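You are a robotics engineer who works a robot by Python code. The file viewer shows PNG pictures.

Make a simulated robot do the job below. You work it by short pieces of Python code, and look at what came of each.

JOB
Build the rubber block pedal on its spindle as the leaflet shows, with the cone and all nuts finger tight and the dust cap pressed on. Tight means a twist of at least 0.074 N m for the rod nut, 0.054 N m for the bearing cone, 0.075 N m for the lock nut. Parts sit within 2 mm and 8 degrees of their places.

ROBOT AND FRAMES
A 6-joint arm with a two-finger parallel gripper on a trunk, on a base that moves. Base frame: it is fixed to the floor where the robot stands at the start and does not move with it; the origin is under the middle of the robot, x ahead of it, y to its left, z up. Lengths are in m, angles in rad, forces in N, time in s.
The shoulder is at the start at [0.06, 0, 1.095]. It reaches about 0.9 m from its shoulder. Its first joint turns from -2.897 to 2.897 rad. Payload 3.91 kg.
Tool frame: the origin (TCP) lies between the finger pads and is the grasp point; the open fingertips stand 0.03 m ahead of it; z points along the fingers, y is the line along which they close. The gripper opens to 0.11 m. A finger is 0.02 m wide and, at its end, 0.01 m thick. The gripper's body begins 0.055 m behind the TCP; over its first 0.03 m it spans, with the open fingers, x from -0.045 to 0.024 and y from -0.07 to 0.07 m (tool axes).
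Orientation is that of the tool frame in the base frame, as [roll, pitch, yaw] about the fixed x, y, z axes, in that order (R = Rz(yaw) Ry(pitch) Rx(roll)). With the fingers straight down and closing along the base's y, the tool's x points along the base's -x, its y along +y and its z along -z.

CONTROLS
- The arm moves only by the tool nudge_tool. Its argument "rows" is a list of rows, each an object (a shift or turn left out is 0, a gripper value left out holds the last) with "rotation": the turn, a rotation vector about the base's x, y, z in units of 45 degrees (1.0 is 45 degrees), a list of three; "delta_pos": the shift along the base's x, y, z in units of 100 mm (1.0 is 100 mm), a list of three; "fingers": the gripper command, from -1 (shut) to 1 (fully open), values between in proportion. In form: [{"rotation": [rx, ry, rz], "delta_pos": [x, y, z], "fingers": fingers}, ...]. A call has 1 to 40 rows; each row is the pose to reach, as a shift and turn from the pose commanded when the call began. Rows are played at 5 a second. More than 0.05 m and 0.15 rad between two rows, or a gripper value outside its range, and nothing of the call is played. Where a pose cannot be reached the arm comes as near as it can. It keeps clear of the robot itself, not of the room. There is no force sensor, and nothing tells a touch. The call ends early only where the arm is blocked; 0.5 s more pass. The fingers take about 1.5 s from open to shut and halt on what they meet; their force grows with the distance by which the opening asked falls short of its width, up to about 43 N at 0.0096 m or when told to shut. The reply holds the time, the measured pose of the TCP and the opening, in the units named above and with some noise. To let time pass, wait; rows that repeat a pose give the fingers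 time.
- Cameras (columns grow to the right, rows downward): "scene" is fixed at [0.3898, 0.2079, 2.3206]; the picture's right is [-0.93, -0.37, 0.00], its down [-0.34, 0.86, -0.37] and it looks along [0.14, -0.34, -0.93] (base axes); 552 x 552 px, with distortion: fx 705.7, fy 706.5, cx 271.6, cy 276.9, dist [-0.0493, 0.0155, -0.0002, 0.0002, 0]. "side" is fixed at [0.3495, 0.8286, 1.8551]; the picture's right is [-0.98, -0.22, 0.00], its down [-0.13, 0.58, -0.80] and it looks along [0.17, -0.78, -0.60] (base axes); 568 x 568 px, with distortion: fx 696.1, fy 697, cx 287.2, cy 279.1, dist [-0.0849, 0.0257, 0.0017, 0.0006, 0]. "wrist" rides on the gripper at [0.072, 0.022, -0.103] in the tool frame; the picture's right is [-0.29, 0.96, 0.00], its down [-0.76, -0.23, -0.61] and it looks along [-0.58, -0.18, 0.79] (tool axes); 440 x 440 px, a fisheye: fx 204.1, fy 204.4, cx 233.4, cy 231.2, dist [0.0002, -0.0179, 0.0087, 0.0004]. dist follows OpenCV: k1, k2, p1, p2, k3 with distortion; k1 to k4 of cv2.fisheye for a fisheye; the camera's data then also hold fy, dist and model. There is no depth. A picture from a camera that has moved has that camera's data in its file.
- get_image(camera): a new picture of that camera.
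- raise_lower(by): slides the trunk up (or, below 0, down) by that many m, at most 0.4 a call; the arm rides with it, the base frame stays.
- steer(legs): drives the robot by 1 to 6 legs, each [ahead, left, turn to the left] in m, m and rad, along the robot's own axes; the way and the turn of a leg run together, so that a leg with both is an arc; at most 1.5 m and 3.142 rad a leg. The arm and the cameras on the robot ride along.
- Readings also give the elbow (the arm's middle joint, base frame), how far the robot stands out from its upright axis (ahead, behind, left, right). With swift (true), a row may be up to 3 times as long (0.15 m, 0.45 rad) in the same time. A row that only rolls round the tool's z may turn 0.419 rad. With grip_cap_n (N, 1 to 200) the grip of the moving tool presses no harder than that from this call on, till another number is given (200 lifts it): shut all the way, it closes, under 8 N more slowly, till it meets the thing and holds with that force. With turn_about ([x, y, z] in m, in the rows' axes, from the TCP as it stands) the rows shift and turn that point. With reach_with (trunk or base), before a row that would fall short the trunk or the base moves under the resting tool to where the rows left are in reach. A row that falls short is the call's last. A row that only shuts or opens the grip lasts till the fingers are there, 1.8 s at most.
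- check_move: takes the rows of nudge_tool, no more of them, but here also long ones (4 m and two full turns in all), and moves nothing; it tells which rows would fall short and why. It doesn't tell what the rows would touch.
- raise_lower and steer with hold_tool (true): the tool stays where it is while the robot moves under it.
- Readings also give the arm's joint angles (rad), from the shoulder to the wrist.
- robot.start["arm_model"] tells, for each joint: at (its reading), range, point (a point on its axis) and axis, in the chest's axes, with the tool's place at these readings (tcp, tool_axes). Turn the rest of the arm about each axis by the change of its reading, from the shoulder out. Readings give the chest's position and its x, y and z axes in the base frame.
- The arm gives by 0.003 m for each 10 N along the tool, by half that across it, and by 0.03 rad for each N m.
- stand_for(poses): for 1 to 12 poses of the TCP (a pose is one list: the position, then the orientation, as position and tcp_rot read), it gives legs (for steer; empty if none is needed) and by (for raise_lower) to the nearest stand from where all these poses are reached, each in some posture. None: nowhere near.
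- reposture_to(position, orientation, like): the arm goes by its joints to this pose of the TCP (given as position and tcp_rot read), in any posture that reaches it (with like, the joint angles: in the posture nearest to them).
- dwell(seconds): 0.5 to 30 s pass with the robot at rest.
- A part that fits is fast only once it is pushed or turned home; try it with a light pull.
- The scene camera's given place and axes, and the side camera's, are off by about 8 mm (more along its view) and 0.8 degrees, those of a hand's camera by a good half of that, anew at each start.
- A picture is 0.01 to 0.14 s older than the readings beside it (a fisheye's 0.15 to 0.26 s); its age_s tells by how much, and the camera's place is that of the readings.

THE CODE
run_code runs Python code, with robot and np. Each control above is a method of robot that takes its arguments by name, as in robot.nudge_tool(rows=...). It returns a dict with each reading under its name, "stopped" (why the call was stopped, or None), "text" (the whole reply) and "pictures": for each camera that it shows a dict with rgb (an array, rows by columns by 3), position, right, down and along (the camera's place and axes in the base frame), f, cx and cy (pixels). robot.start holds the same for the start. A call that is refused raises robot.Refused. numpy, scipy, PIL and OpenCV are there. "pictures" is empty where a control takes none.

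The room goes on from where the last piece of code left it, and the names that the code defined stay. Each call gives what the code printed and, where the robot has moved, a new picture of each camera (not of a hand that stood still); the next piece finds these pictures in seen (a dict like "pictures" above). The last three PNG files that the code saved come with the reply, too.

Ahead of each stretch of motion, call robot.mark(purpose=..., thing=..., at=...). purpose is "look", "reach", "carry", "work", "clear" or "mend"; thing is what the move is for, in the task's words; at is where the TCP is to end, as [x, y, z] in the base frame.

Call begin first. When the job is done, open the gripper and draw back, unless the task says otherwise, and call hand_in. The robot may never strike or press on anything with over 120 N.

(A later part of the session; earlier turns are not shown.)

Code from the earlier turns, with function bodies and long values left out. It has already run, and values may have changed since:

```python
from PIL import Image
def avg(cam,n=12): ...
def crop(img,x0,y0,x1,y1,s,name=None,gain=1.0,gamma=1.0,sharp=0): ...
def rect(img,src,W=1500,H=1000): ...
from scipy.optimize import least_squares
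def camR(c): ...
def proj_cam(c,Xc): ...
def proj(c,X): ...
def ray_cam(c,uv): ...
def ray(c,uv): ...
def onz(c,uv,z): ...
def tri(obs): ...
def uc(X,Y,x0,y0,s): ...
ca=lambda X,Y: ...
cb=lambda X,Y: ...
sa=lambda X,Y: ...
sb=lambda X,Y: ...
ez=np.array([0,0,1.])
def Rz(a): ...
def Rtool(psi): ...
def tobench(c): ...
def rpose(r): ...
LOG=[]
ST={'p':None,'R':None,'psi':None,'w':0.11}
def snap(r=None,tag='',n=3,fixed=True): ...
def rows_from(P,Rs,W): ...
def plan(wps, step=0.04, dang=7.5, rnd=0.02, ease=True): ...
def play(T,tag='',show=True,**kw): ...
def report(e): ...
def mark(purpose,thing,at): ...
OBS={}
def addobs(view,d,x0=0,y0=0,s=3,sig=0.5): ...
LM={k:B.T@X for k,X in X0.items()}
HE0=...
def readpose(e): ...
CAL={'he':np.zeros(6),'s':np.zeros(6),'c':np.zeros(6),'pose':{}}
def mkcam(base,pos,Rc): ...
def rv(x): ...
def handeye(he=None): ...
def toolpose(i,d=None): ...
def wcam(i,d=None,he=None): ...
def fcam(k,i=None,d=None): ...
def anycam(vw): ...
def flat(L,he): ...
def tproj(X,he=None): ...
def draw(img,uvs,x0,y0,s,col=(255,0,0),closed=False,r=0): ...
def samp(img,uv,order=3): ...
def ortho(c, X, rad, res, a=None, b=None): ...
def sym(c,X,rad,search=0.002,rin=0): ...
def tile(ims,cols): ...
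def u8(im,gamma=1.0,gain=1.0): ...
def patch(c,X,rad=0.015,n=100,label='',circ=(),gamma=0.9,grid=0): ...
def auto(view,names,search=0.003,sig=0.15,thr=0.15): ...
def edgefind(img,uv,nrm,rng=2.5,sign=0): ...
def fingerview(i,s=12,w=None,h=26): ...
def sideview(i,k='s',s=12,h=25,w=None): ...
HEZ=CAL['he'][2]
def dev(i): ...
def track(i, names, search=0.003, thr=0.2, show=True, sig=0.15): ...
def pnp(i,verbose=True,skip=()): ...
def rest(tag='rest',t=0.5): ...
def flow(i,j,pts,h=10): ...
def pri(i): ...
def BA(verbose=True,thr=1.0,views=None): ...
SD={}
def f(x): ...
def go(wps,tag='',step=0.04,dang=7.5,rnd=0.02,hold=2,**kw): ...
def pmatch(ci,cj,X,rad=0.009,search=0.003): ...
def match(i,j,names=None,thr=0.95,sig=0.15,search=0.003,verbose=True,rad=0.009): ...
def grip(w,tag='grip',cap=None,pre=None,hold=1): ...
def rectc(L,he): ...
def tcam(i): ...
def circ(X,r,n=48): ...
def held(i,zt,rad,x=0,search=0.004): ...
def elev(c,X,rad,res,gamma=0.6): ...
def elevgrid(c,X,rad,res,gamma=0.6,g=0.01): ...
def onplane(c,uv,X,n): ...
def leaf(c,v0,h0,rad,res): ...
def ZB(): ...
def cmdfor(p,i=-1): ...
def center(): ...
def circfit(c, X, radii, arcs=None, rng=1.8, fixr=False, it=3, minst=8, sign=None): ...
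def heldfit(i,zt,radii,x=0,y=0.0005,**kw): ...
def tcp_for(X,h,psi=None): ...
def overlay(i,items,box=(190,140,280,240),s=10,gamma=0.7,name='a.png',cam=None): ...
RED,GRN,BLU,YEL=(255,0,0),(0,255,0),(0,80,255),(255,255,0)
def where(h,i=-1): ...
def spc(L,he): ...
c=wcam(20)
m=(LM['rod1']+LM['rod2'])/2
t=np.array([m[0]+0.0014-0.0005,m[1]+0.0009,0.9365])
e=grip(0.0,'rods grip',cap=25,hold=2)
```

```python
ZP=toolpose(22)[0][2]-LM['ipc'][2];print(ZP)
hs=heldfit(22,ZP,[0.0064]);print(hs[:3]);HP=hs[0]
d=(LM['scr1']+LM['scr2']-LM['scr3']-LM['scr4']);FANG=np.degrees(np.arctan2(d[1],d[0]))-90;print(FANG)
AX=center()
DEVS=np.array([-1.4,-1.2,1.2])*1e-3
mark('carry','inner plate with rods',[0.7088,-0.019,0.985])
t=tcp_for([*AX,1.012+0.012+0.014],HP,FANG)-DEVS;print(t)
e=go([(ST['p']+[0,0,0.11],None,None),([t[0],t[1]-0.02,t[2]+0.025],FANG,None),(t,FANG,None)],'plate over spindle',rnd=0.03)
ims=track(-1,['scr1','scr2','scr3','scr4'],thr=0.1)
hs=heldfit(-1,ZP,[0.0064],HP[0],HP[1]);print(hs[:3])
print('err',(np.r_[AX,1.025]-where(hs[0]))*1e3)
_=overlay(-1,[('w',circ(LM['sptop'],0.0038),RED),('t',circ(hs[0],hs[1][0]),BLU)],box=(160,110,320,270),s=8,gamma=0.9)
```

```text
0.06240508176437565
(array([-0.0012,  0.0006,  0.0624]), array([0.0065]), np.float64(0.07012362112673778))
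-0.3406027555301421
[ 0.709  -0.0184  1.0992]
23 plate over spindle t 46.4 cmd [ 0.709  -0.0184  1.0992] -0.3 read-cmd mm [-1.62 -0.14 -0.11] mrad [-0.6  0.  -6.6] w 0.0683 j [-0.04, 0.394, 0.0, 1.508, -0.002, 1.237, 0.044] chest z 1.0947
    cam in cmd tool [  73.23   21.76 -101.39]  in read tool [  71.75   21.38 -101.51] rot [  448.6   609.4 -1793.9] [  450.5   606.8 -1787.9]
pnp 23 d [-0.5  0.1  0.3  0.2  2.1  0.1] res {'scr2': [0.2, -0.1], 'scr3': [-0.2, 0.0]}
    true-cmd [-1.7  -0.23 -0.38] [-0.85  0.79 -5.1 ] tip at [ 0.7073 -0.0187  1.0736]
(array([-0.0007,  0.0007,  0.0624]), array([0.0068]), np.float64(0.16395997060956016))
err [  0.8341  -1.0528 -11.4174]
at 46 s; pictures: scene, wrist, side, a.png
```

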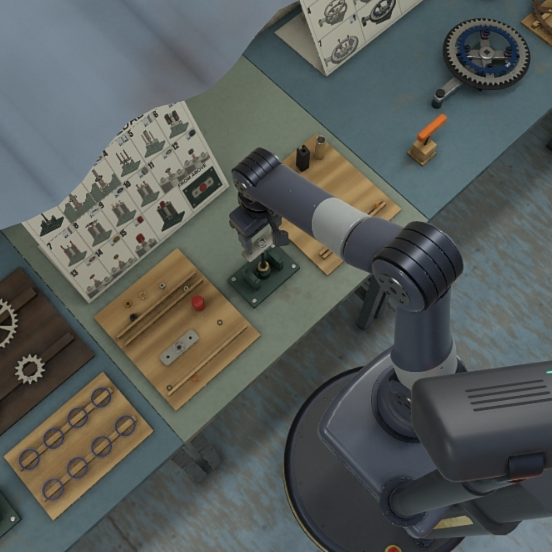

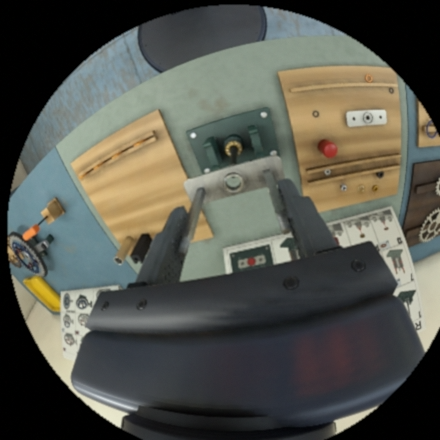

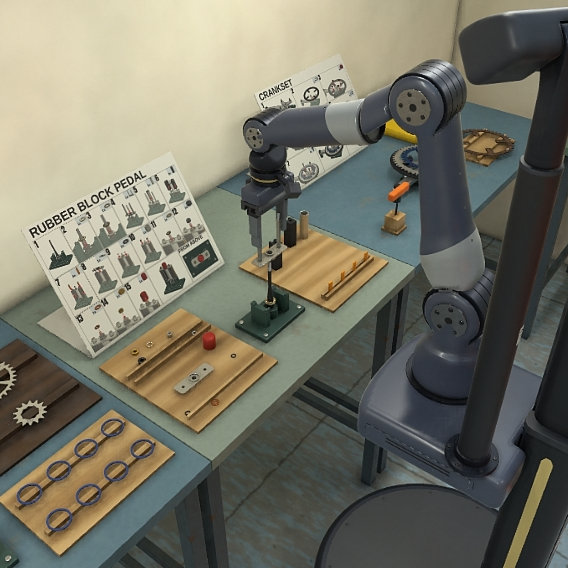

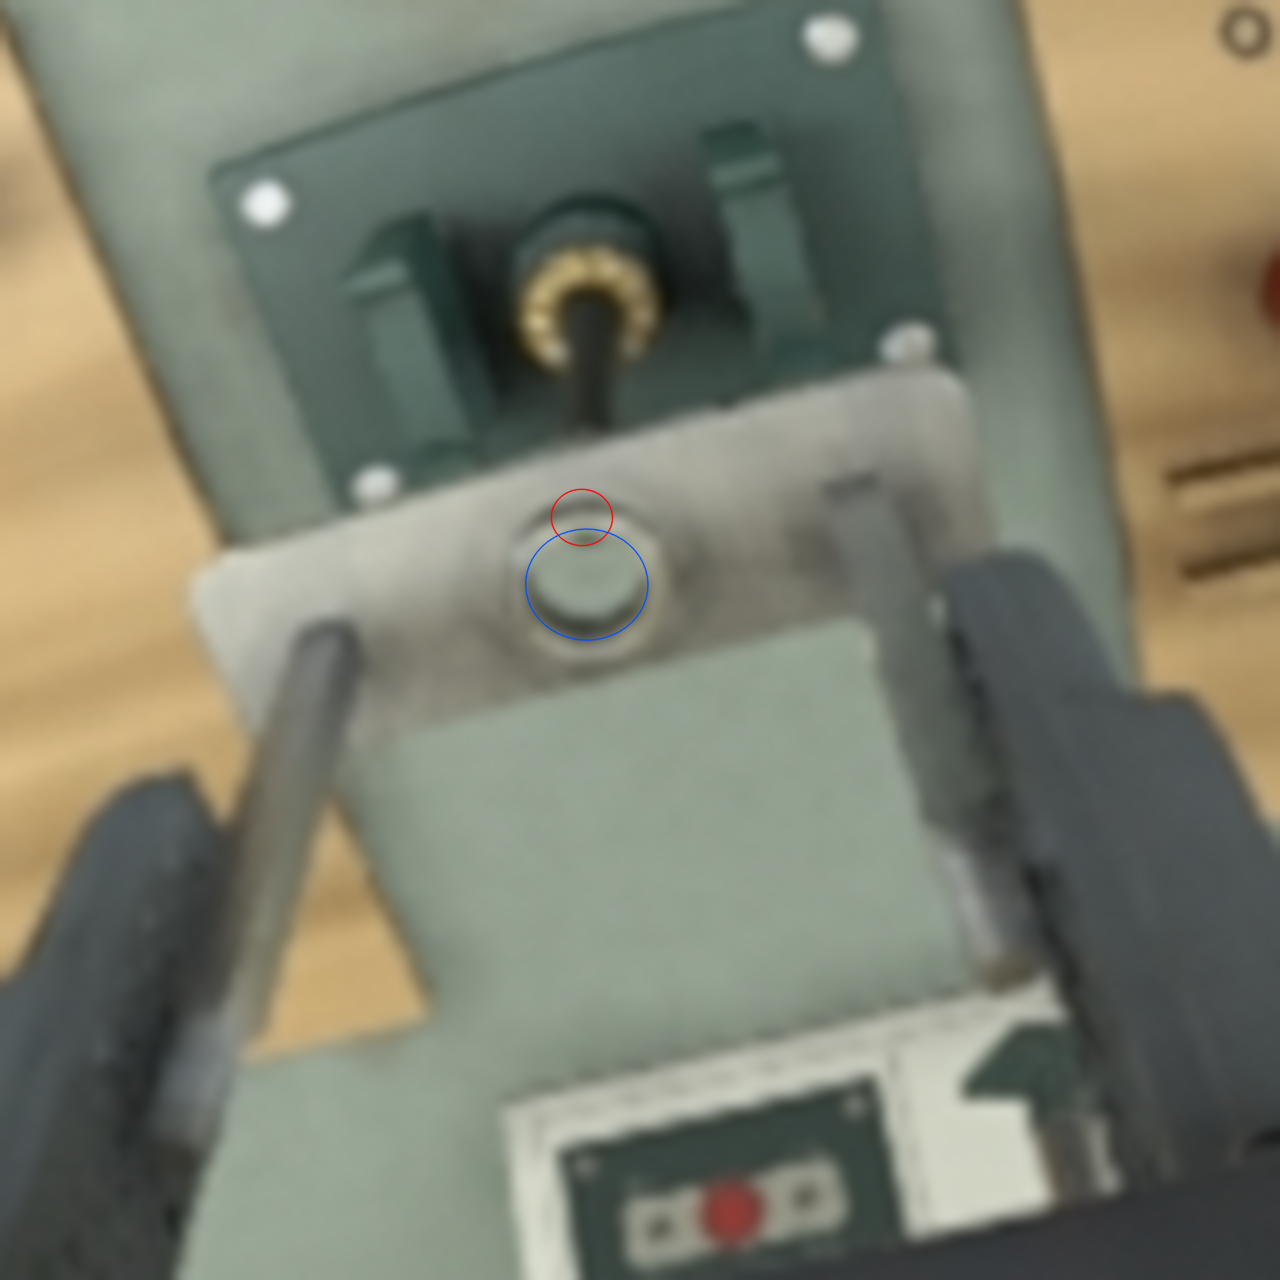

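```python
addobs(23,dict(scr1=(908,343),scr4=(377,484)),160,110,8,0.3)
ims=auto(23,['washA','oh1','oh2','ohc','nutA','smallret'],0.002,thr=0.15)
def corner(c,X,d1,d2,L=0.03,rng=2):
    # refine a level corner whose edges run along d1,d2 from X
    ls=[]
    for d in (d1,d2):
        d=np.array(d,float);Pp=np.array(X)+np.linspace(0.004,L,14)[:,None]*d
        uv=proj(c,Pp);tg=proj(c,Pp+1e-4*d)-uv;n=np.stack([tg[:,1],-tg[:,0]],1);n/=np.linalg.norm(n,axis=1,keepdims=True)
        q,st=edgefind(c['rgb'],uv,n,rng);Q=onz(c,q,X[2]);nn=np.cross(ez,d);ls.append((nn,np.median(Q[st>0]@nn)))
    A=np.array([l[0][:2] for l in ls]);return np.r_[np.linalg.solve(A,[l[1] for l in ls]),X[2]]
def linefit(c,A,Bp,rng=2,n=20,sign=0,minst=6):
    A=np.array(A,float);Bp=np.array(Bp,float);d=(Bp-A)/np.linalg.norm(Bp-A);t=np.linspace(0,1,n);Pp=A+t[:,None]*(Bp-A)
    nn=np.cross(ez,d);uv=proj(c,Pp);tg=proj(c,Pp+1e-4*d)-uv;nr=np.stack([tg[:,1],-tg[:,0]],1);nr/=np.linalg.norm(nr,axis=1,keepdims=True)
    nr*=np.sign(((proj(c,Pp+1e-4*nn)-uv)*nr).sum(1))[:,None]
    q,st=edgefind(c['rgb'],uv,nr,rng,sign);ok=st>minst;Q=np.atleast_2d(onz(c,q[ok],A[2]))-(A+Bp)/2
    s=least_squares(lambda x:(Q@nn-x[0]-x[1]*(Q@d))/1.5e-4,[0,0],loss='cauchy',x_scale=[1e-4,1e-2])
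    return s.x[0],np.degrees(s.x[1]),int(ok.sum()),np.median(np.abs(s.fun))*.15   # offset to the left, turn ccw
BA()
print(dev(23),center(),LM['sptop'])
for i in (22,23):
    tc=tcam(i)
    print([linefit(tc,[HP[0]+sx*0.0143,-0.022,-ZP-0.004],[HP[0]+sx*0.0143,0.022,-ZP-0.004]) for sx in(1,-1)])
hs=heldfit(22,ZP,[0.0064]);print(hs[:3]);HP=hs[0]
print('err',(np.r_[center(),1.025]-where(HP))*1e3)
Image.fromarray(tile([patch(wcam(i),[*center(),0.912],0.05,300,str(i),grid=0.001,gamma=0.6) for i in (23,8,9,19)],2)).save('a.png')
```

```text
cost 185.0 he [-2.33  2.08 -1.91  3.25  1.66 10.16] sd [0.53 0.49 0.01 1.17 1.13 0.91]
1 rms 0.43 [ 1.4 -0.5 -0.4 -0.7 -0.4  0.1] [('nutA', [-0.4, 1.7])]
20 rms 0.32 [-0.5 -0.3 -0.1 -0.1  0.  -0.4] []
21 rms 0.06 [-0.4  0.7  0.1  0.2  0.1  0.4] []
22 rms 0.02 [-0.2  0.4 -0.1 -0.1  0.1  0.3] []
23 rms 0.24 [-0.2  0.1  0.2 -0.9  0.3  0.4] []
(array([-1.3649, -0.2576, -0.449 ]), array([-1.92  , -1.0164, -4.7838])) [ 0.7092 -0.0189] [ 0.7092 -0.019   1.0125]
[(np.float64(-0.0007542392767010243), np.float64(0.07883809765688625), 20, np.float64(0.0497971564373301)), (np.float64(-0.0010240156529423637), np.float64(0.020148233481260717), 20, np.float64(0.07819617973577132))]
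[(np.float64(-0.0009007128303091849), np.float64(0.6766971793138312), 20, np.float64(0.13110781108910433)), (np.float64(-0.0012280488227295041), np.float64(0.4759712410960916), 20, np.float64(0.1062855823122128))]
(array([-0.0008,  0.001 ,  0.0624]), array([0.0065]), np.float64(0.06890070457508296))
err [  0.6483  -1.0557 -11.3501]
at 46 s; pictures: a.png
```

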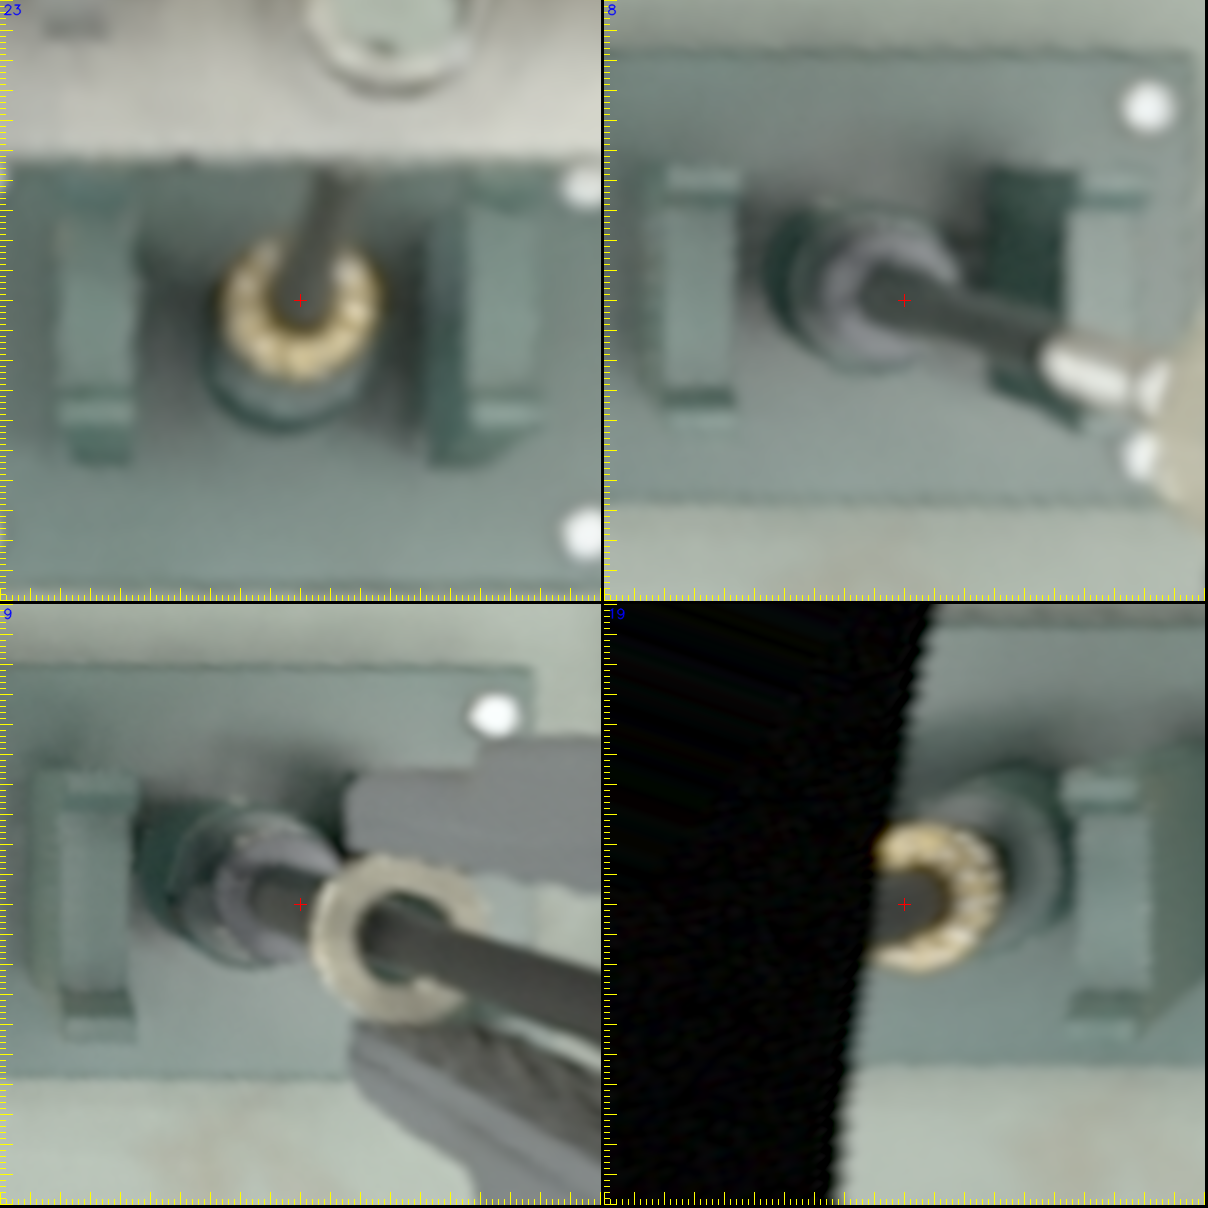

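```python
AX=center()
q=ST['p']+[0.0006,-0.0010,0]
e=go([([q[0],q[1],1.088],-0.5,None),([q[0],q[1],1.07],None,None),([q[0],q[1],0.996],None,None)],'plate low',step=0.015,rnd=0.004)
ims=track(-1,['scr2','scr3','washA'],thr=0.1)
hs=heldfit(-1,ZP,[0.0064],HP[0],HP[1],arcs=[[(-100,100)]]);print(hs[:3])
print('err',(np.r_[AX,0.93]-where(HP))*1e3)
_=overlay(-1,[('w',circ(LM['sptop'],0.0038),RED),('t',circ(HP,0.0065),BLU)],box=(160,110,320,270),s=8,gamma=0.8)
```

```text
24 plate low t 49.0 cmd [ 0.7096 -0.0194  0.996 ] -0.5 read-cmd mm [-0.46 -0.3   1.1 ] mrad [ 0.6 -0.  -3.8] w 0.0683 j [-0.033, 0.553, 0.0, 1.634, 0.002, 0.955, 0.035] chest z 1.0947
    cam in cmd tool [  71.16   20.32 -102.3 ]  in read tool [  70.78   20.41 -101.19] rot [  450.6   606.5 -1793.4] [  451.    605.8 -1789.5]
pnp 24 d [-0.2 -0.4 -0.4 -0.5  0.3 -0.5] res {'scr2': [-0.1, 0.1], 'scr3': [0.0, -0.1], 'washA': [0.0, -0.0]}
    true-cmd [ 0.24 -1.39 -0.08] [ 0.27 -1.01 -3.51] tip at [ 0.7099 -0.0208  0.9707]
(array([-0.0008,  0.0012,  0.0624]), array([0.0066]), np.float64(0.07481624226183832))
err [-1.562   0.9375 -3.5154]
at 49 s; pictures: scene, wrist, side, a.png
```

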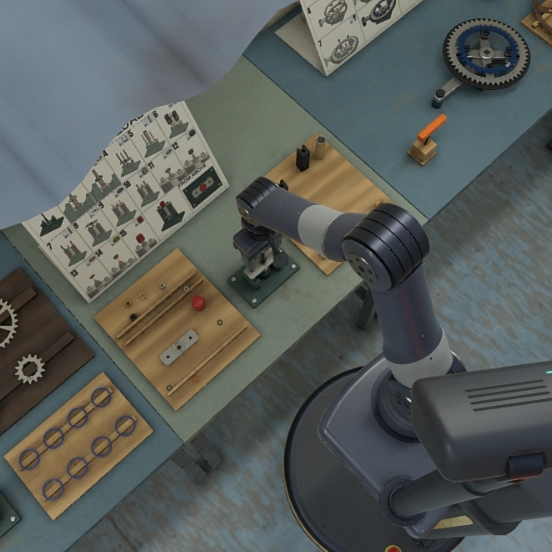

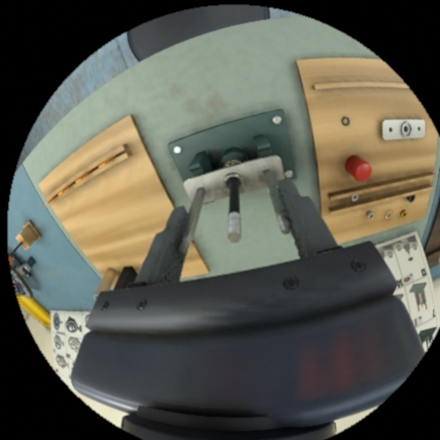

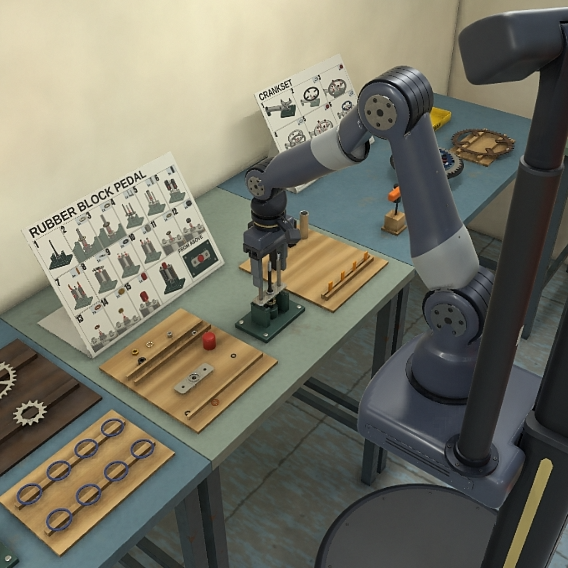

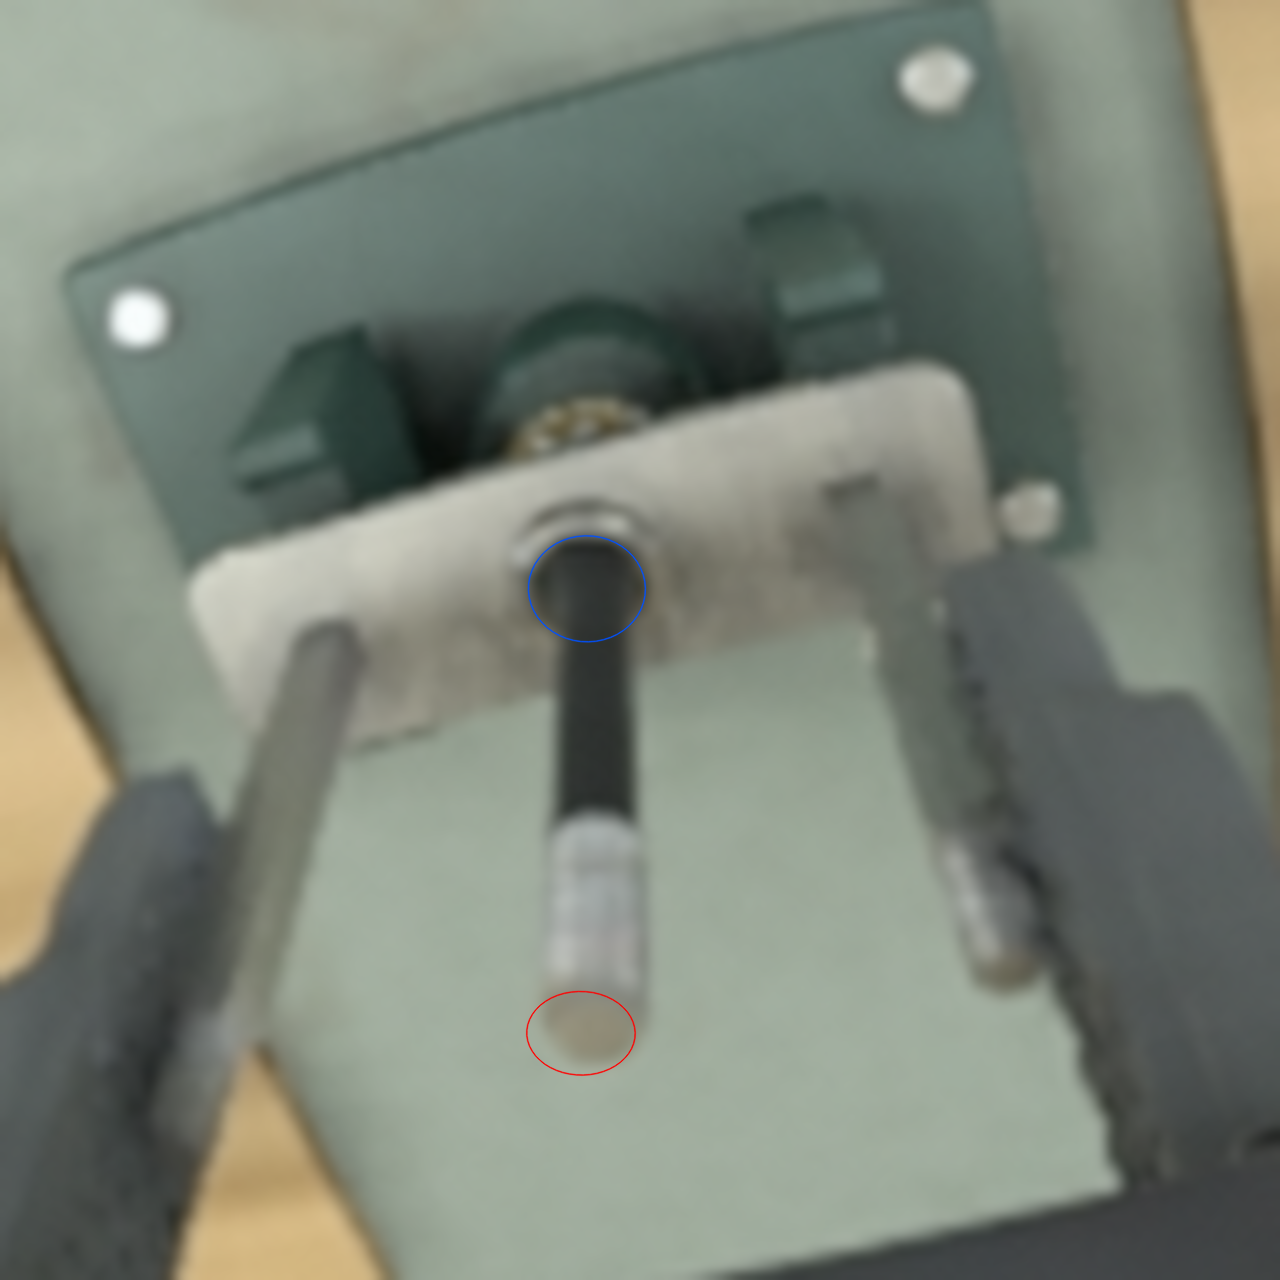

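```python
def vertfit(c,XY,zs,r_,rng=2.5):
    # sideways offset (to the picture's right of the line of sight) and radius of an upright rod
    d=np.r_[XY,0]-c['position'];d[2]=0;d/=np.linalg.norm(d);a=np.cross(d,ez);out=[]
    for z in zs:
        o=[]
        for sg in(-1,1):
            X=np.r_[XY,z]+sg*r_*a;uv=proj(c,X);tg=proj(c,X+1e-4*ez)-uv;n=np.array([[tg[0,1],-tg[0,0]]]);n/=np.linalg.norm(n)
            k=((proj(c,X+1e-4*a)-uv)*n).sum()/1e-4
            q,st=edgefind(c['rgb'],uv,n,rng);o.append(sg*r_+((q-uv)*n).sum()/k if st[0]>4 else np.nan)
        out.append([z,(o[0]+o[1])/2*1e3,(o[1]-o[0])/2*1e3])
    return np.array(out),a
for i in (9,10,17,18,24):
    if i==10: match(9,10,['scr1','scr2','washA'],verbose=False)
    o,a=vertfit(wcam(i),center(),np.arange(0.94,1.006,0.005),0.004);print(i,np.round(a,2),np.round(o[:,1],2),np.round(np.nanmedian(o[:,2]),2))
for k in 'sc':
    o,a=vertfit(fcam(k),center(),np.arange(0.94,1.006,0.005),0.004,1.2);print(k,np.round(a,2),np.round(o[:,1],2),np.round(np.nanmedian(o[:,2]),2))
```

```text
9 [-0.94  0.34  0.  ] [  nan   nan   nan -0.2  -0.24   nan -0.2  -0.26  0.58 -0.23  0.48  0.49  0.45  0.34] 4.05
10 [-0.94  0.34  0.  ] [-0.04  0.09  0.12 -0.34 -0.05  0.71  0.09 -0.03  0.03  0.01 -0.47  0.14 -0.21   nan] 3.69
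17 [-0.95  0.31  0.  ] [  nan   nan -0.24 -0.17 -0.4   0.6  -0.07 -0.13 -0.2  -0.26 -0.05 -0.65 -0.18   nan] 3.67
18 [-0.95  0.31  0.  ] [-1.05 -0.7  -0.83 -0.53 -0.38  0.58 -0.05 -0.15 -0.23 -0.09 -0.01 -0.5  -0.11   nan] 3.69
24 [-0.31 -0.95  0.  ] [  nan  0.85 -0.43 -0.42 -0.62 -0.7  -0.78 -0.78 -0.78 -0.64 -1.28   nan   nan   nan] 3.64
s [-0.77 -0.63  0.  ] [-0.4  -1.06 -0.78 -0.71 -0.61 -0.65 -0.6  -0.5  -0.41 -0.25   nan   nan   nan   nan] 3.42
c [-0.64 -0.77  0.  ] [-0.85 -0.81 -0.7  -0.59 -0.43 -0.29 -0.27 -0.18   nan -0.64 -0.06  0.11  0.28  0.52] 2.99
at 49 s; pictures: none, as the robot has not moved
```

```python
OBS[(24,'sptop')]=(uc(594,1026,160,110,8),0.25)
ims=auto(24,['oh1','oh2','ohc'],0.0015,thr=0.1)
EXTRA=[flat,lambda L,he:(he[2]-HEZ)/1e-5,rectc]
BA()
print(center(),LM['sptop'],SD['sptop'])
def axisfit(views,zs,r_,XY):
    A=[];b=[]
    for i in views:
        o,a=vertfit(anycam(i),XY,zs,r_,1.2 if isinstance(i,str) else 2.5);m=np.nanmedian(o[:,1]);w=0.5 if isinstance(i,str) else 1;A.append(a[:2]*w);b.append(m*w)
    x=np.linalg.lstsq(np.array(A),np.array(b),rcond=None)[0];print('axis res',np.round(np.array(A)@x-b,2))
    return np.array(XY)+x*1e-3
AX=axisfit([9,10,17,18,24,'s'],np.arange(0.95,0.985,0.003),0.004,center());print(AX)
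HP=heldfit(24,ZP,[0.0064],HP[0],HP[1],arcs=[[(-100,100)]])[0]
err=np.r_[AX,0.93]-where(HP);print(err*1e3,dev(24))
```

```text
cost 198.6 he [-1.91  1.64 -1.91  3.23  0.58  9.75] sd [0.41 0.39 0.01 1.14 1.04 0.88]
1 rms 0.43 [ 1.5 -0.1 -0.4 -0.9 -0.4  0.1] [('nutA', [-0.4, 1.6])]
21 rms 0.06 [-0.3  0.6  0.1  0.2  0.   0.3] []
22 rms 0.02 [-0.1  0.3 -0.1 -0.1  0.1  0.3] []
23 rms 0.25 [-0.1  0.3  0.2 -0.6  0.2  0.5] []
24 rms 0.11 [-0.1 -0.4 -0.3  1.2  0.3 -0.1] []
[ 0.709  -0.0186] [ 0.7089 -0.0185  1.0123] [0.0004 0.0003 0.0004]
axis res [ 0.09 -0.19  0.05  0.   -0.07  0.16]
[ 0.7091 -0.0183]
[-1.3578  1.3774 -3.6305] (array([ 0.3791, -1.3279,  0.0331]), array([ 1.9874, -0.9702, -3.1456]))
at 49 s; pictures: none, as the robot has not moved
```

```python
cr=np.array([e_['R'].T@(e_['w']['position']-e_['p']) for e_ in LOG]);print(cr.mean(0)*1e3,cr.std(0)*1e3)
q=ST['p']+[-0.0012,0.0011,0]
e=go([([q[0],q[1],0.992],None,None),([q[0],q[1],0.9805],None,None)],'plate seat',step=0.005,rnd=0.002)
match(24,25,['scr2','scr3','washA','oh1','oh2','ohc','sptop'],thr=0.85,rad=0.006)
hs=heldfit(-1,ZP,[0.0064],HP[0],HP[1],arcs=[[(-100,100)]]);print(hs[:3])
print('err',(np.r_[AX,0.919]-where(HP))*1e3)
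_=overlay(-1,[('w',circ(LM['sptop'],0.0038),RED),('t',circ(HP,0.0065),BLU)],box=(160,110,320,270),s=8,gamma=0.8)
crop(e['s']['rgb'],240,255,305,335,12,'b.png',gamma=0.7)
```

```text
[  71.9318   21.265  -102.4764] [0.7954 0.9114 0.8065]
25 plate seat t 50.7 cmd [ 0.7084 -0.0183  0.9805] -0.5 read-cmd mm [-0.19  0.82  0.5 ] mrad [-3.6 -4.  -2.8] w 0.0683 j [-0.04, 0.576, 0.0, 1.655, -0.005, 0.906, 0.045] chest z 1.0947
    cam in cmd tool [  71.96   22.04 -103.2 ]  in read tool [  71.41   20.65 -103.06] rot [  449.8   615.6 -1790.8] [  449.3   608.8 -1790. ]
pnp 25 d [-0.3 -0.8 -0.1 -2.2  0.6  0. ] res {'scr2': [-0.1, 0.0], 'scr3': [-0.0, -0.0], 'washA': [0.0, -0.0], 'oh1': [-0.1, -0.1], 'oh2': [-0.0, -0.0], 'ohc': [0.1, 0.1], 'sptop': [0.1, -0.0]}
    true-cmd [ 0.1  -0.65  0.57] [-6.92 -4.8  -2.81] tip at [ 0.7086 -0.0192  0.9559]
    low {}
(array([-0.0006,  0.0006,  0.0624]), array([0.0068]), np.float64(0.11671979715007984))
err [-0.1173  0.1606  0.3392]
at 51 s; pictures: scene, wrist, side, a.png, b.png
```

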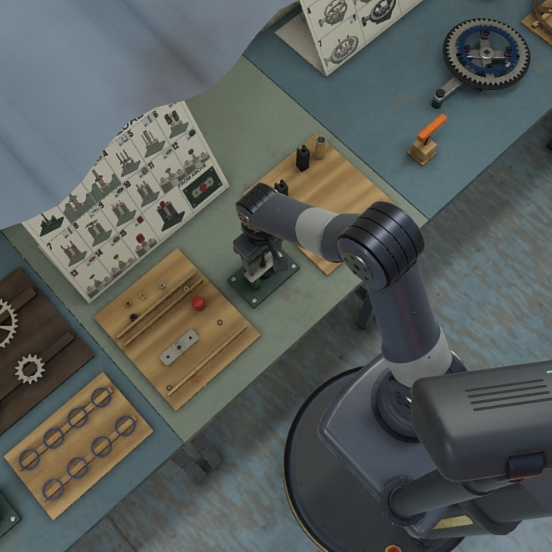

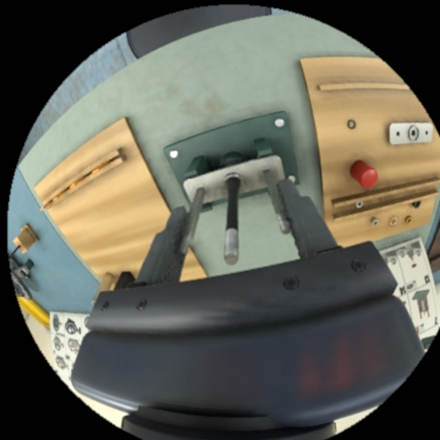

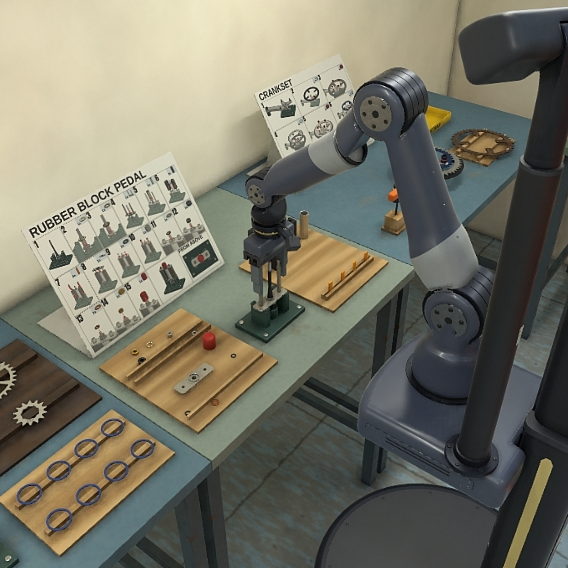

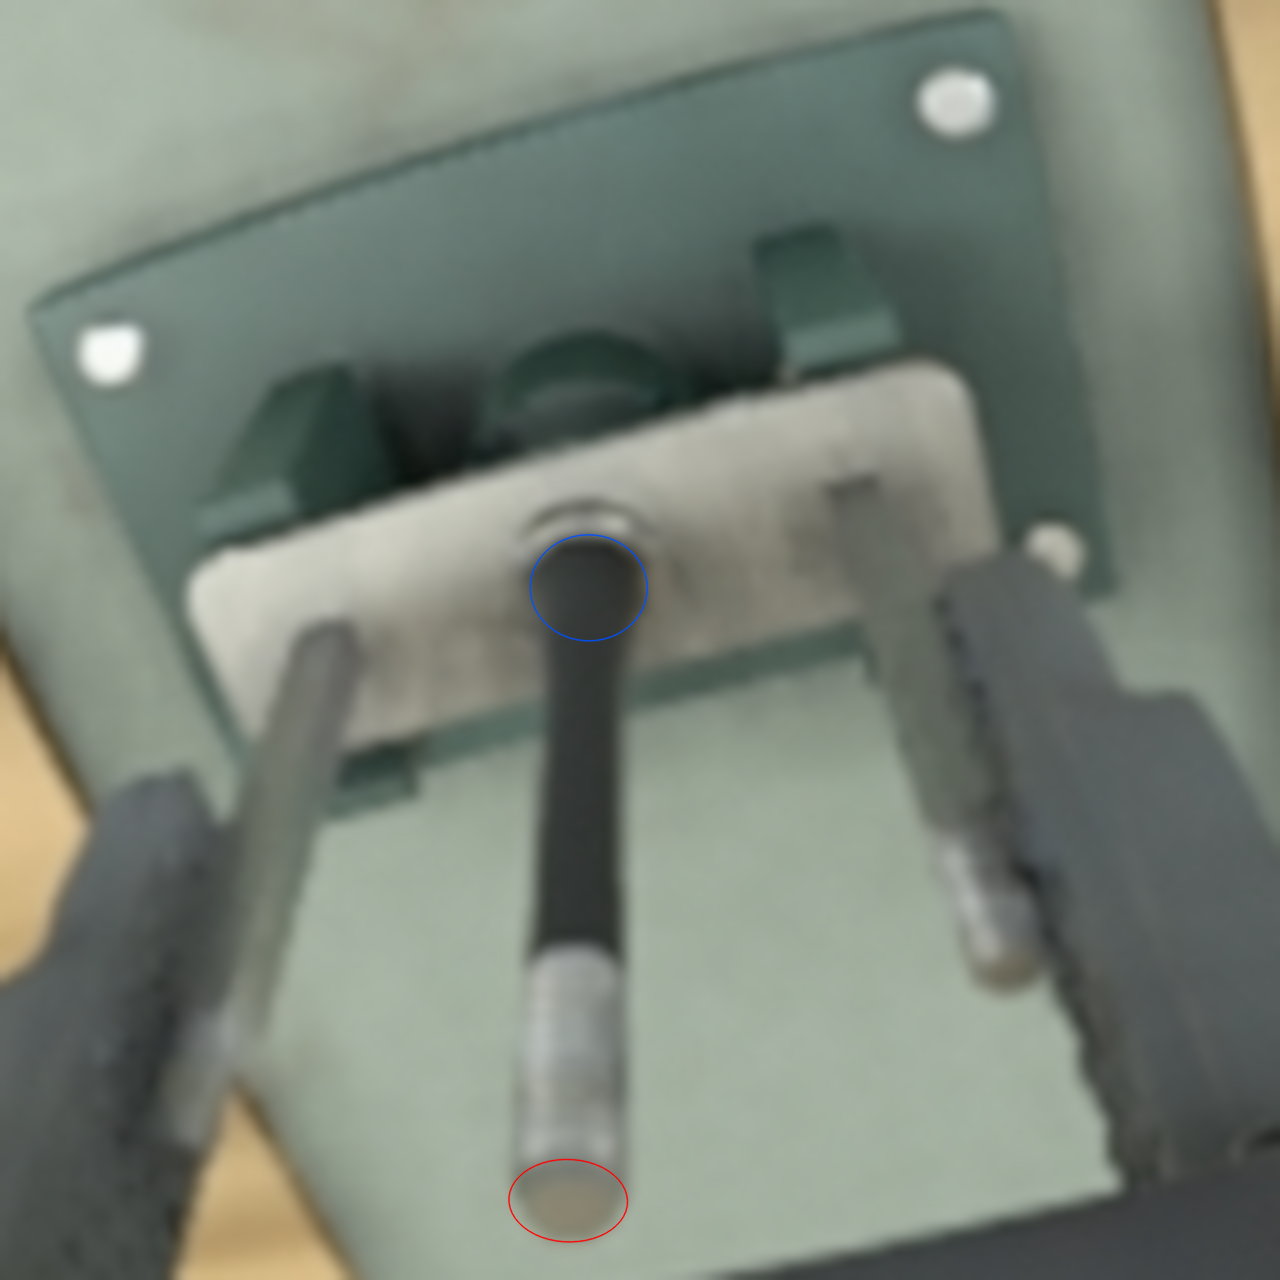

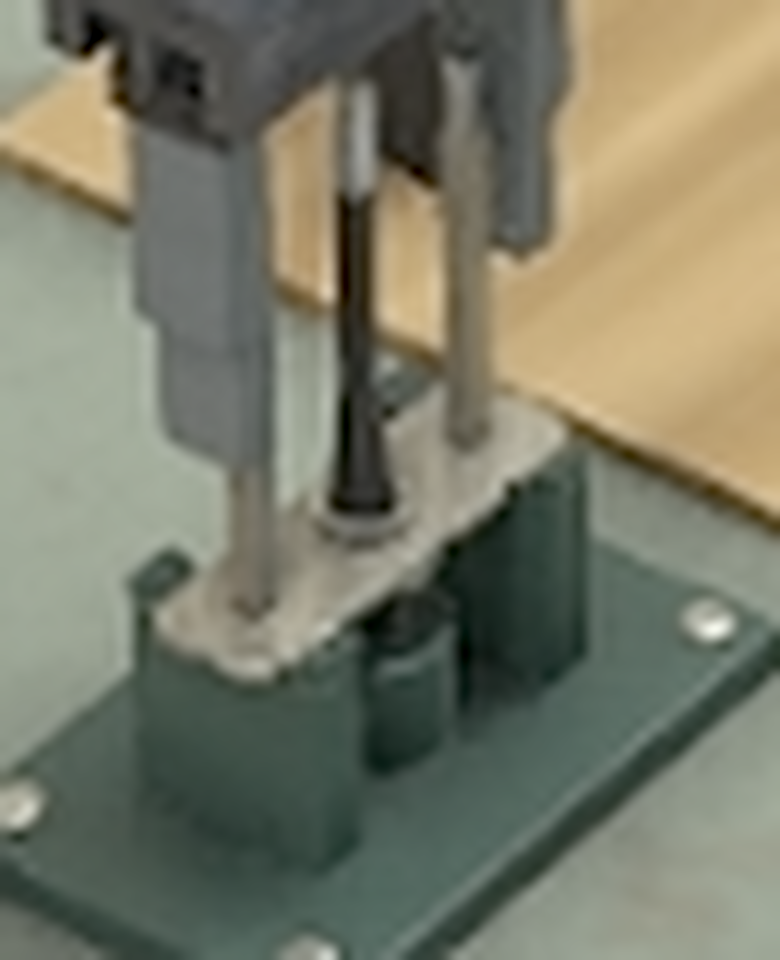

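```python
e=go([(ST['p']+[0,0,-0.003],None,None)],'plate press',step=0.003)
match(25,26,['scr2','scr3','washA','oh1','oh2','ohc','sptop'],thr=0.85,rad=0.006)
print((toolpose(26)[0]-toolpose(25)[0])*1e3,where(HP))
```

```text
26 plate press t 52.0 cmd [ 0.7084 -0.0183  0.9775] -0.5 read-cmd mm [-0.15  0.5   3.2 ] mrad [-3.6 -4.  -2.8] w 0.0683 j [-0.037, 0.578, 0.0, 1.653, -0.003, 0.908, 0.044] chest z 1.0948
    cam in cmd tool [  71.88   21.63 -106.1 ]  in read tool [  71.37   20.56 -103.26] rot [  450.    614.5 -1792. ] [  449.4   607.7 -1791.1]
pnp 26 d [-0.3 -0.8 -0.1 -1.5  1.1 -0.6] res {'scr2': [0.0, 0.1], 'scr3': [-0.0, -0.1], 'washA': [0.0, -0.1], 'oh1': [-0.2, -0.1], 'oh2': [-0.0, -0.0], 'ohc': [0.1, 0.1], 'sptop': [-0.1, 0.1]}
    true-cmd [ 0.14 -0.92  3.36] [-5.67 -4.05 -3.76] tip at [ 0.7086 -0.0194  0.9557]
    low {}
[ 0.041  -0.2606 -0.2037] [ 0.7092 -0.0186  0.9185]
at 52 s; pictures: scene, wrist, side
```

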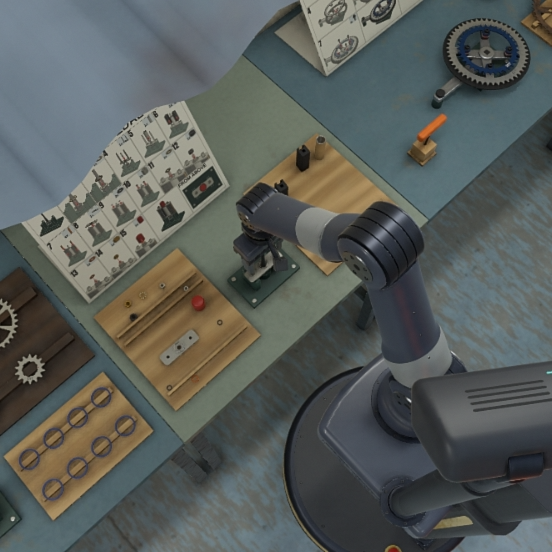

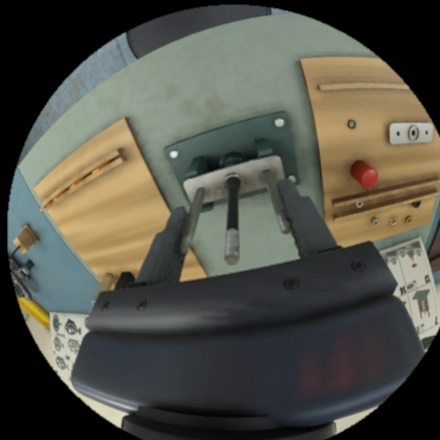

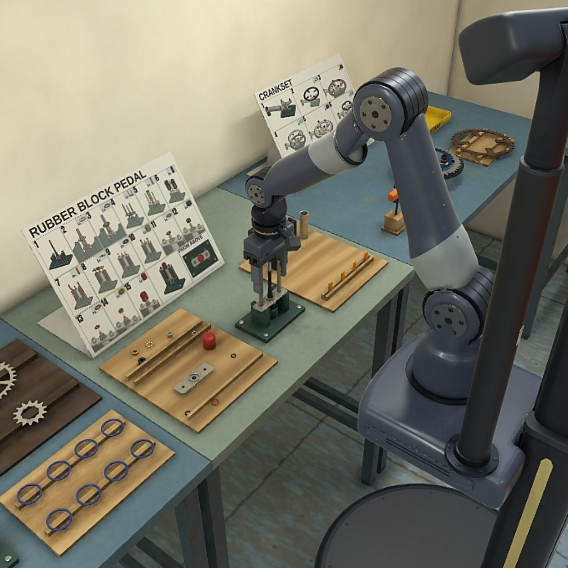

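```python
mark('clear','inner plate with rods',[0.7084,-0.0183,1.05])
e=grip(0.080,'plate release',pre=ST['p']+[0,0,0.0028],hold=0)
e=go([([0.7084,-0.0183,1.055],None,None)],'above rods',step=0.03)
ims=track(-1,['scr2','scr3','washA','oh1','oh2','scr1','scr4'],thr=0.1)
_=overlay(-1,[('w',circ(LM['sptop'],0.0038),RED)],box=(160,100,320,240),s=8,gamma=0.8)
```

```text
27 plate release t 52.7 cmd [ 0.7084 -0.0183  0.9803] -0.5 read-cmd mm [-1.49 -0.9   0.2 ] mrad [ 0.6  1.  -4.8] w 0.0801 j [-0.035, 0.576, 0.0, 1.656, 0.0, 0.909, 0.038] chest z 1.0947
    cam in cmd tool [  74.51   19.48 -102.  ]  in read tool [  73.23   20.1  -101.71] rot [  447.5   607.5 -1793.2] [  449.1   607.2 -1788.3]
28 above rods t 54.2 cmd [ 0.7084 -0.0183  1.055 ] -0.5 read-cmd mm [-0.29  0.07  1.7 ] mrad [ 0.6 -0.  -2.8] w 0.0801 j [-0.037, 0.452, 0.0, 1.569, 0.0, 1.121, 0.04] chest z 1.0947
    cam in cmd tool [  71.77   22.31 -104.9 ]  in read tool [  71.54   22.11 -103.19] rot [  448.9   607.6 -1792.1] [  449.1   607.2 -1789.2]
pnp 28 d [ 0.1 -0.4 -0.4 -3.4 -0.2 -1. ] res {'scr2': [0.0, -0.1], 'scr3': [0.0, 0.0], 'washA': [-0.0, -0.0], 'oh1': [-0.1, 0.0], 'oh2': [-0.0, 0.1]}
    true-cmd [ 0.31 -0.22  1.53] [-3.49 -1.18 -3.21] tip at [ 0.7087 -0.0186  1.0313]
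at 54 s; pictures: scene, wrist, side, a.png
```

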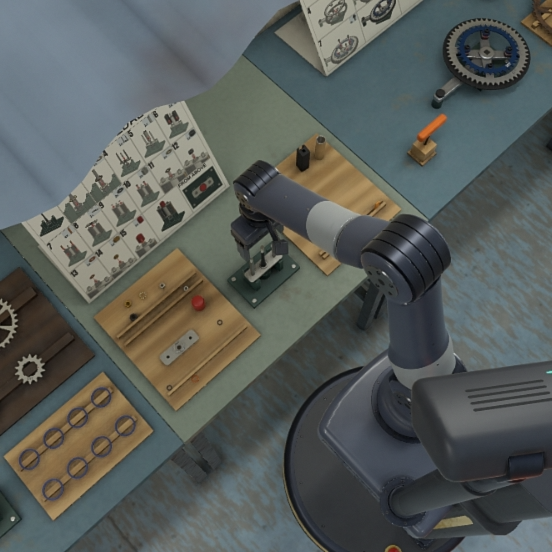

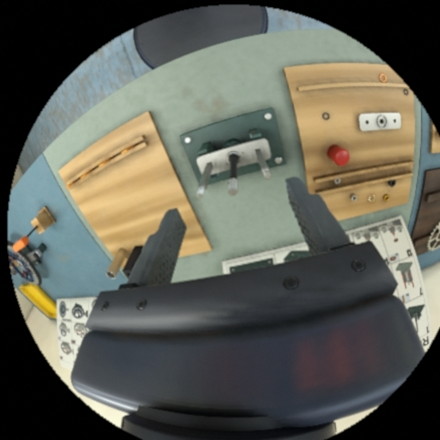

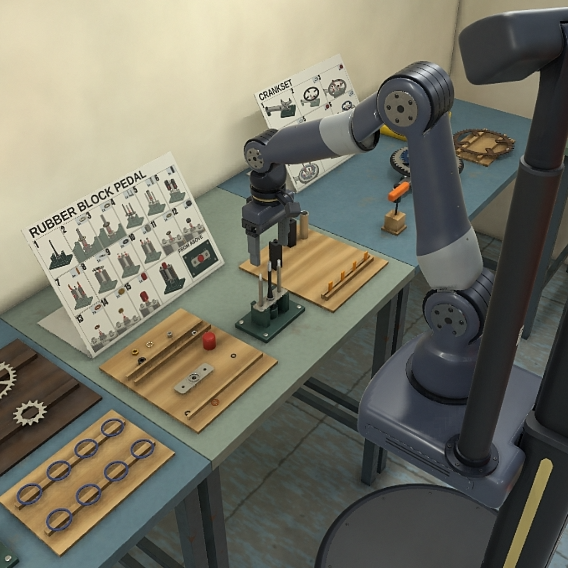

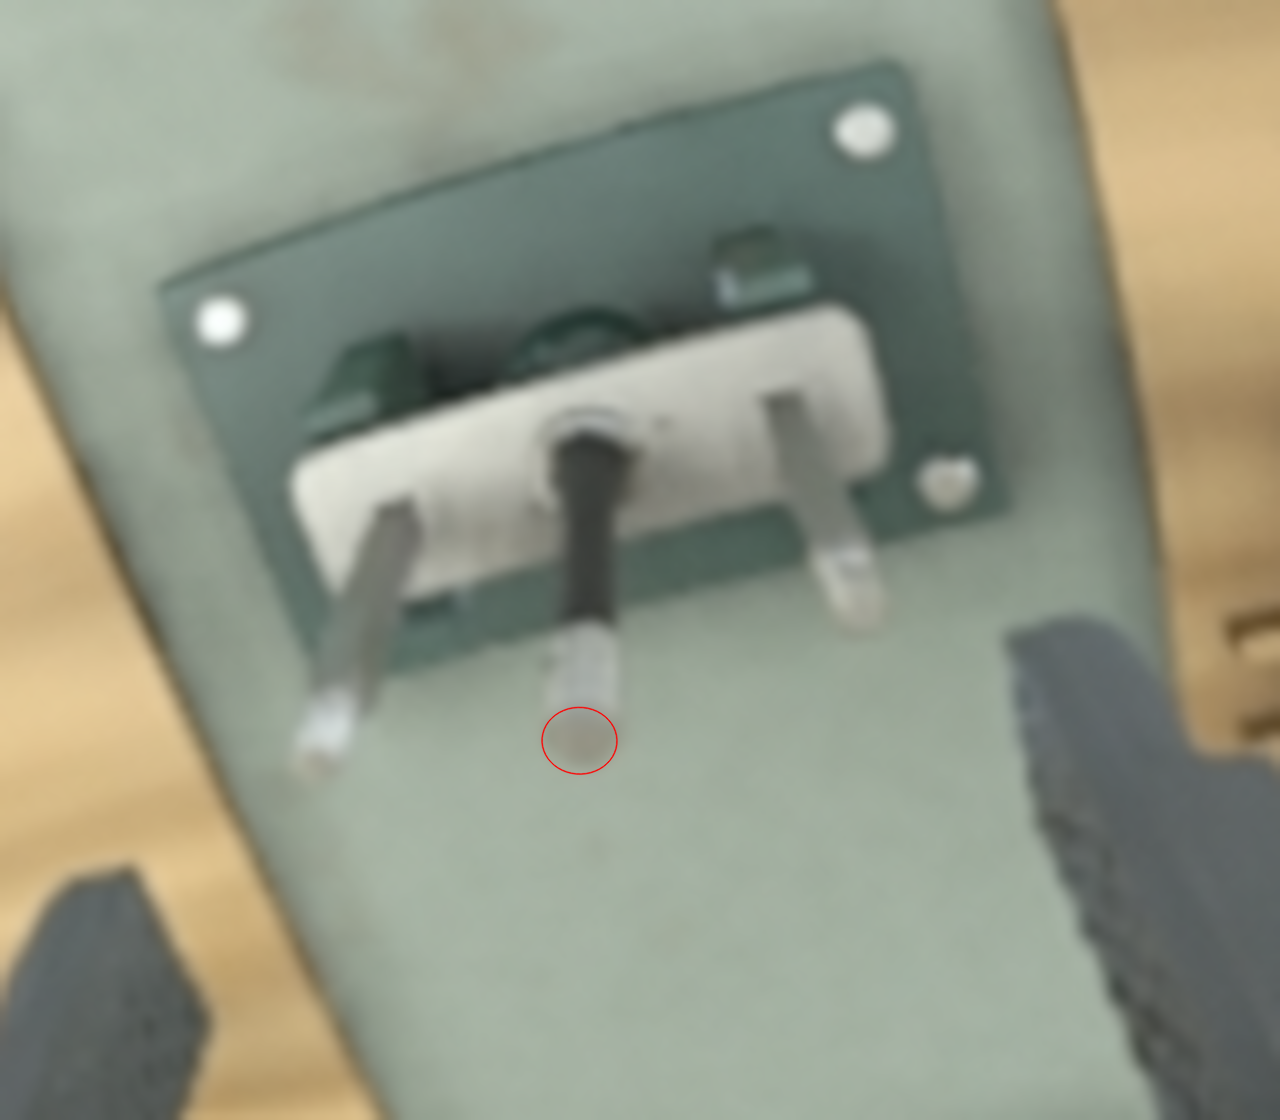

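```python
LM['rodL']=np.r_[AX+[0,0.031],0.9995];LM['rodR']=np.r_[AX-[0,0.031],0.9995]
addobs(28,dict(sptop=(582,739),rodL=(858,606),rodR=(320,762)),160,100,8,0.3)
addobs(28,dict(scr1=(947,482)),160,100,8,0.3)
old=HE0[0].copy();HE0[0][:]=[0.0719,0.0213,-0.1025];CAL['he'][:3]+=old-HE0[0];HEZ=CAL['he'][2]
for e_ in LOG:e_.pop('rp',None)
def rodz(L,he): return np.r_[(L['rodL'][2]-L['rodR'][2])/0.0003,(L['rodL'][2]+L['rodR'][2]-2*0.9993)/0.002]
EXTRA=[flat,lambda L,he:(he[2]-HEZ)/1e-5,rectc,rodz]
ims=auto(21,['blk2','barrel'],0.001,thr=0.2)
BA()
for k in ['sptop','rodL','rodR','barrel','blk1','blk2']:print(k,LM[k],SD[k]*1e3)
print(center(),ZB())
for i in (20,21):print(circfit(wcam(i),LM['barrel'],[0.0092,0.011],arcs=[[(0,352)],[(100,260)]],rng=1.2)[:3])
mark('reach','barrel',[0.837,-0.319,0.93])
b=LM['barrel']
e=go([([0.74,-0.10,1.06],-25,0.06),([b[0]+0.001,b[1]+0.001,1.02],-90,0.036),([b[0]+0.001,b[1]+0.001,0.973],None,None)],'barrel hover',rnd=0.03)
crop(e['w']['rgb'],60,10,400,290,4,'a.png',gamma=0.8)
```

```text
cost 216.3 he [-1.35  1.78 -2.21  3.17  1.09 10.15] sd [0.33 0.3  0.01 1.08 0.91 0.83]
1 rms 0.43 [ 1.6  0.3 -0.3 -0.4 -0.5  0.2] [('nutA', [-0.4, 1.6])]
24 rms 0.1 [-0.   0.1 -0.3  2.  -0.  -0. ] []
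25 rms 0.06 [-0.2 -0.4 -0.1 -1.2  0.2  0.2] []
26 rms 0.06 [-0.2 -0.3 -0.1 -0.6  0.5 -0.4] []
28 rms 0.13 [ 0.2 -0.3 -0.5 -1.2 -0.2 -0.6] []
sptop [ 0.7088 -0.0182  1.0124] [0.2807 0.2284 0.3208]
rodL [0.7079 0.0127 0.9993] [0.5846 0.3671 1.0107]
rodR [ 0.7088 -0.0491  0.9993] [0.6016 0.5108 1.0107]
barrel [ 0.8378 -0.319   0.9346] [0.5159 0.7095 0.9057]
blk1 [ 0.813  -0.1714  0.9352] [0.3288 0.3263 0.6238]
blk2 [ 0.8438 -0.2694  0.935 ] [0.4676 0.4318 0.7692]
[ 0.7088 -0.0183] 0.8619799382174828
(array([ 0.8382, -0.3188,  0.9346]), array([0.0092, 0.0093]), np.float64(0.1074216694541396))
(array([ 0.8381, -0.319 ,  0.9346]), array([0.0092, 0.0118]), np.float64(0.12320532738231173))
29 barrel hover t 58.3 cmd [ 0.8388 -0.318   0.973 ] -90.0 read-cmd mm [-2.12  0.95  2.5 ] mrad [ 4.   1.6 -3.7] w 0.0363 j [0.473, 1.061, 0.0, 0.775, 0.003, 1.307, 1.094] chest z 1.0948
    cam in cmd tool [  71.27   20.09 -105.6 ]  in read tool [  70.81   21.79 -102.85] rot [  444.    605.6 -1795.9] [  449.6   605.8 -1792.4]
at 58 s; pictures: scene, wrist, side, a.png
```

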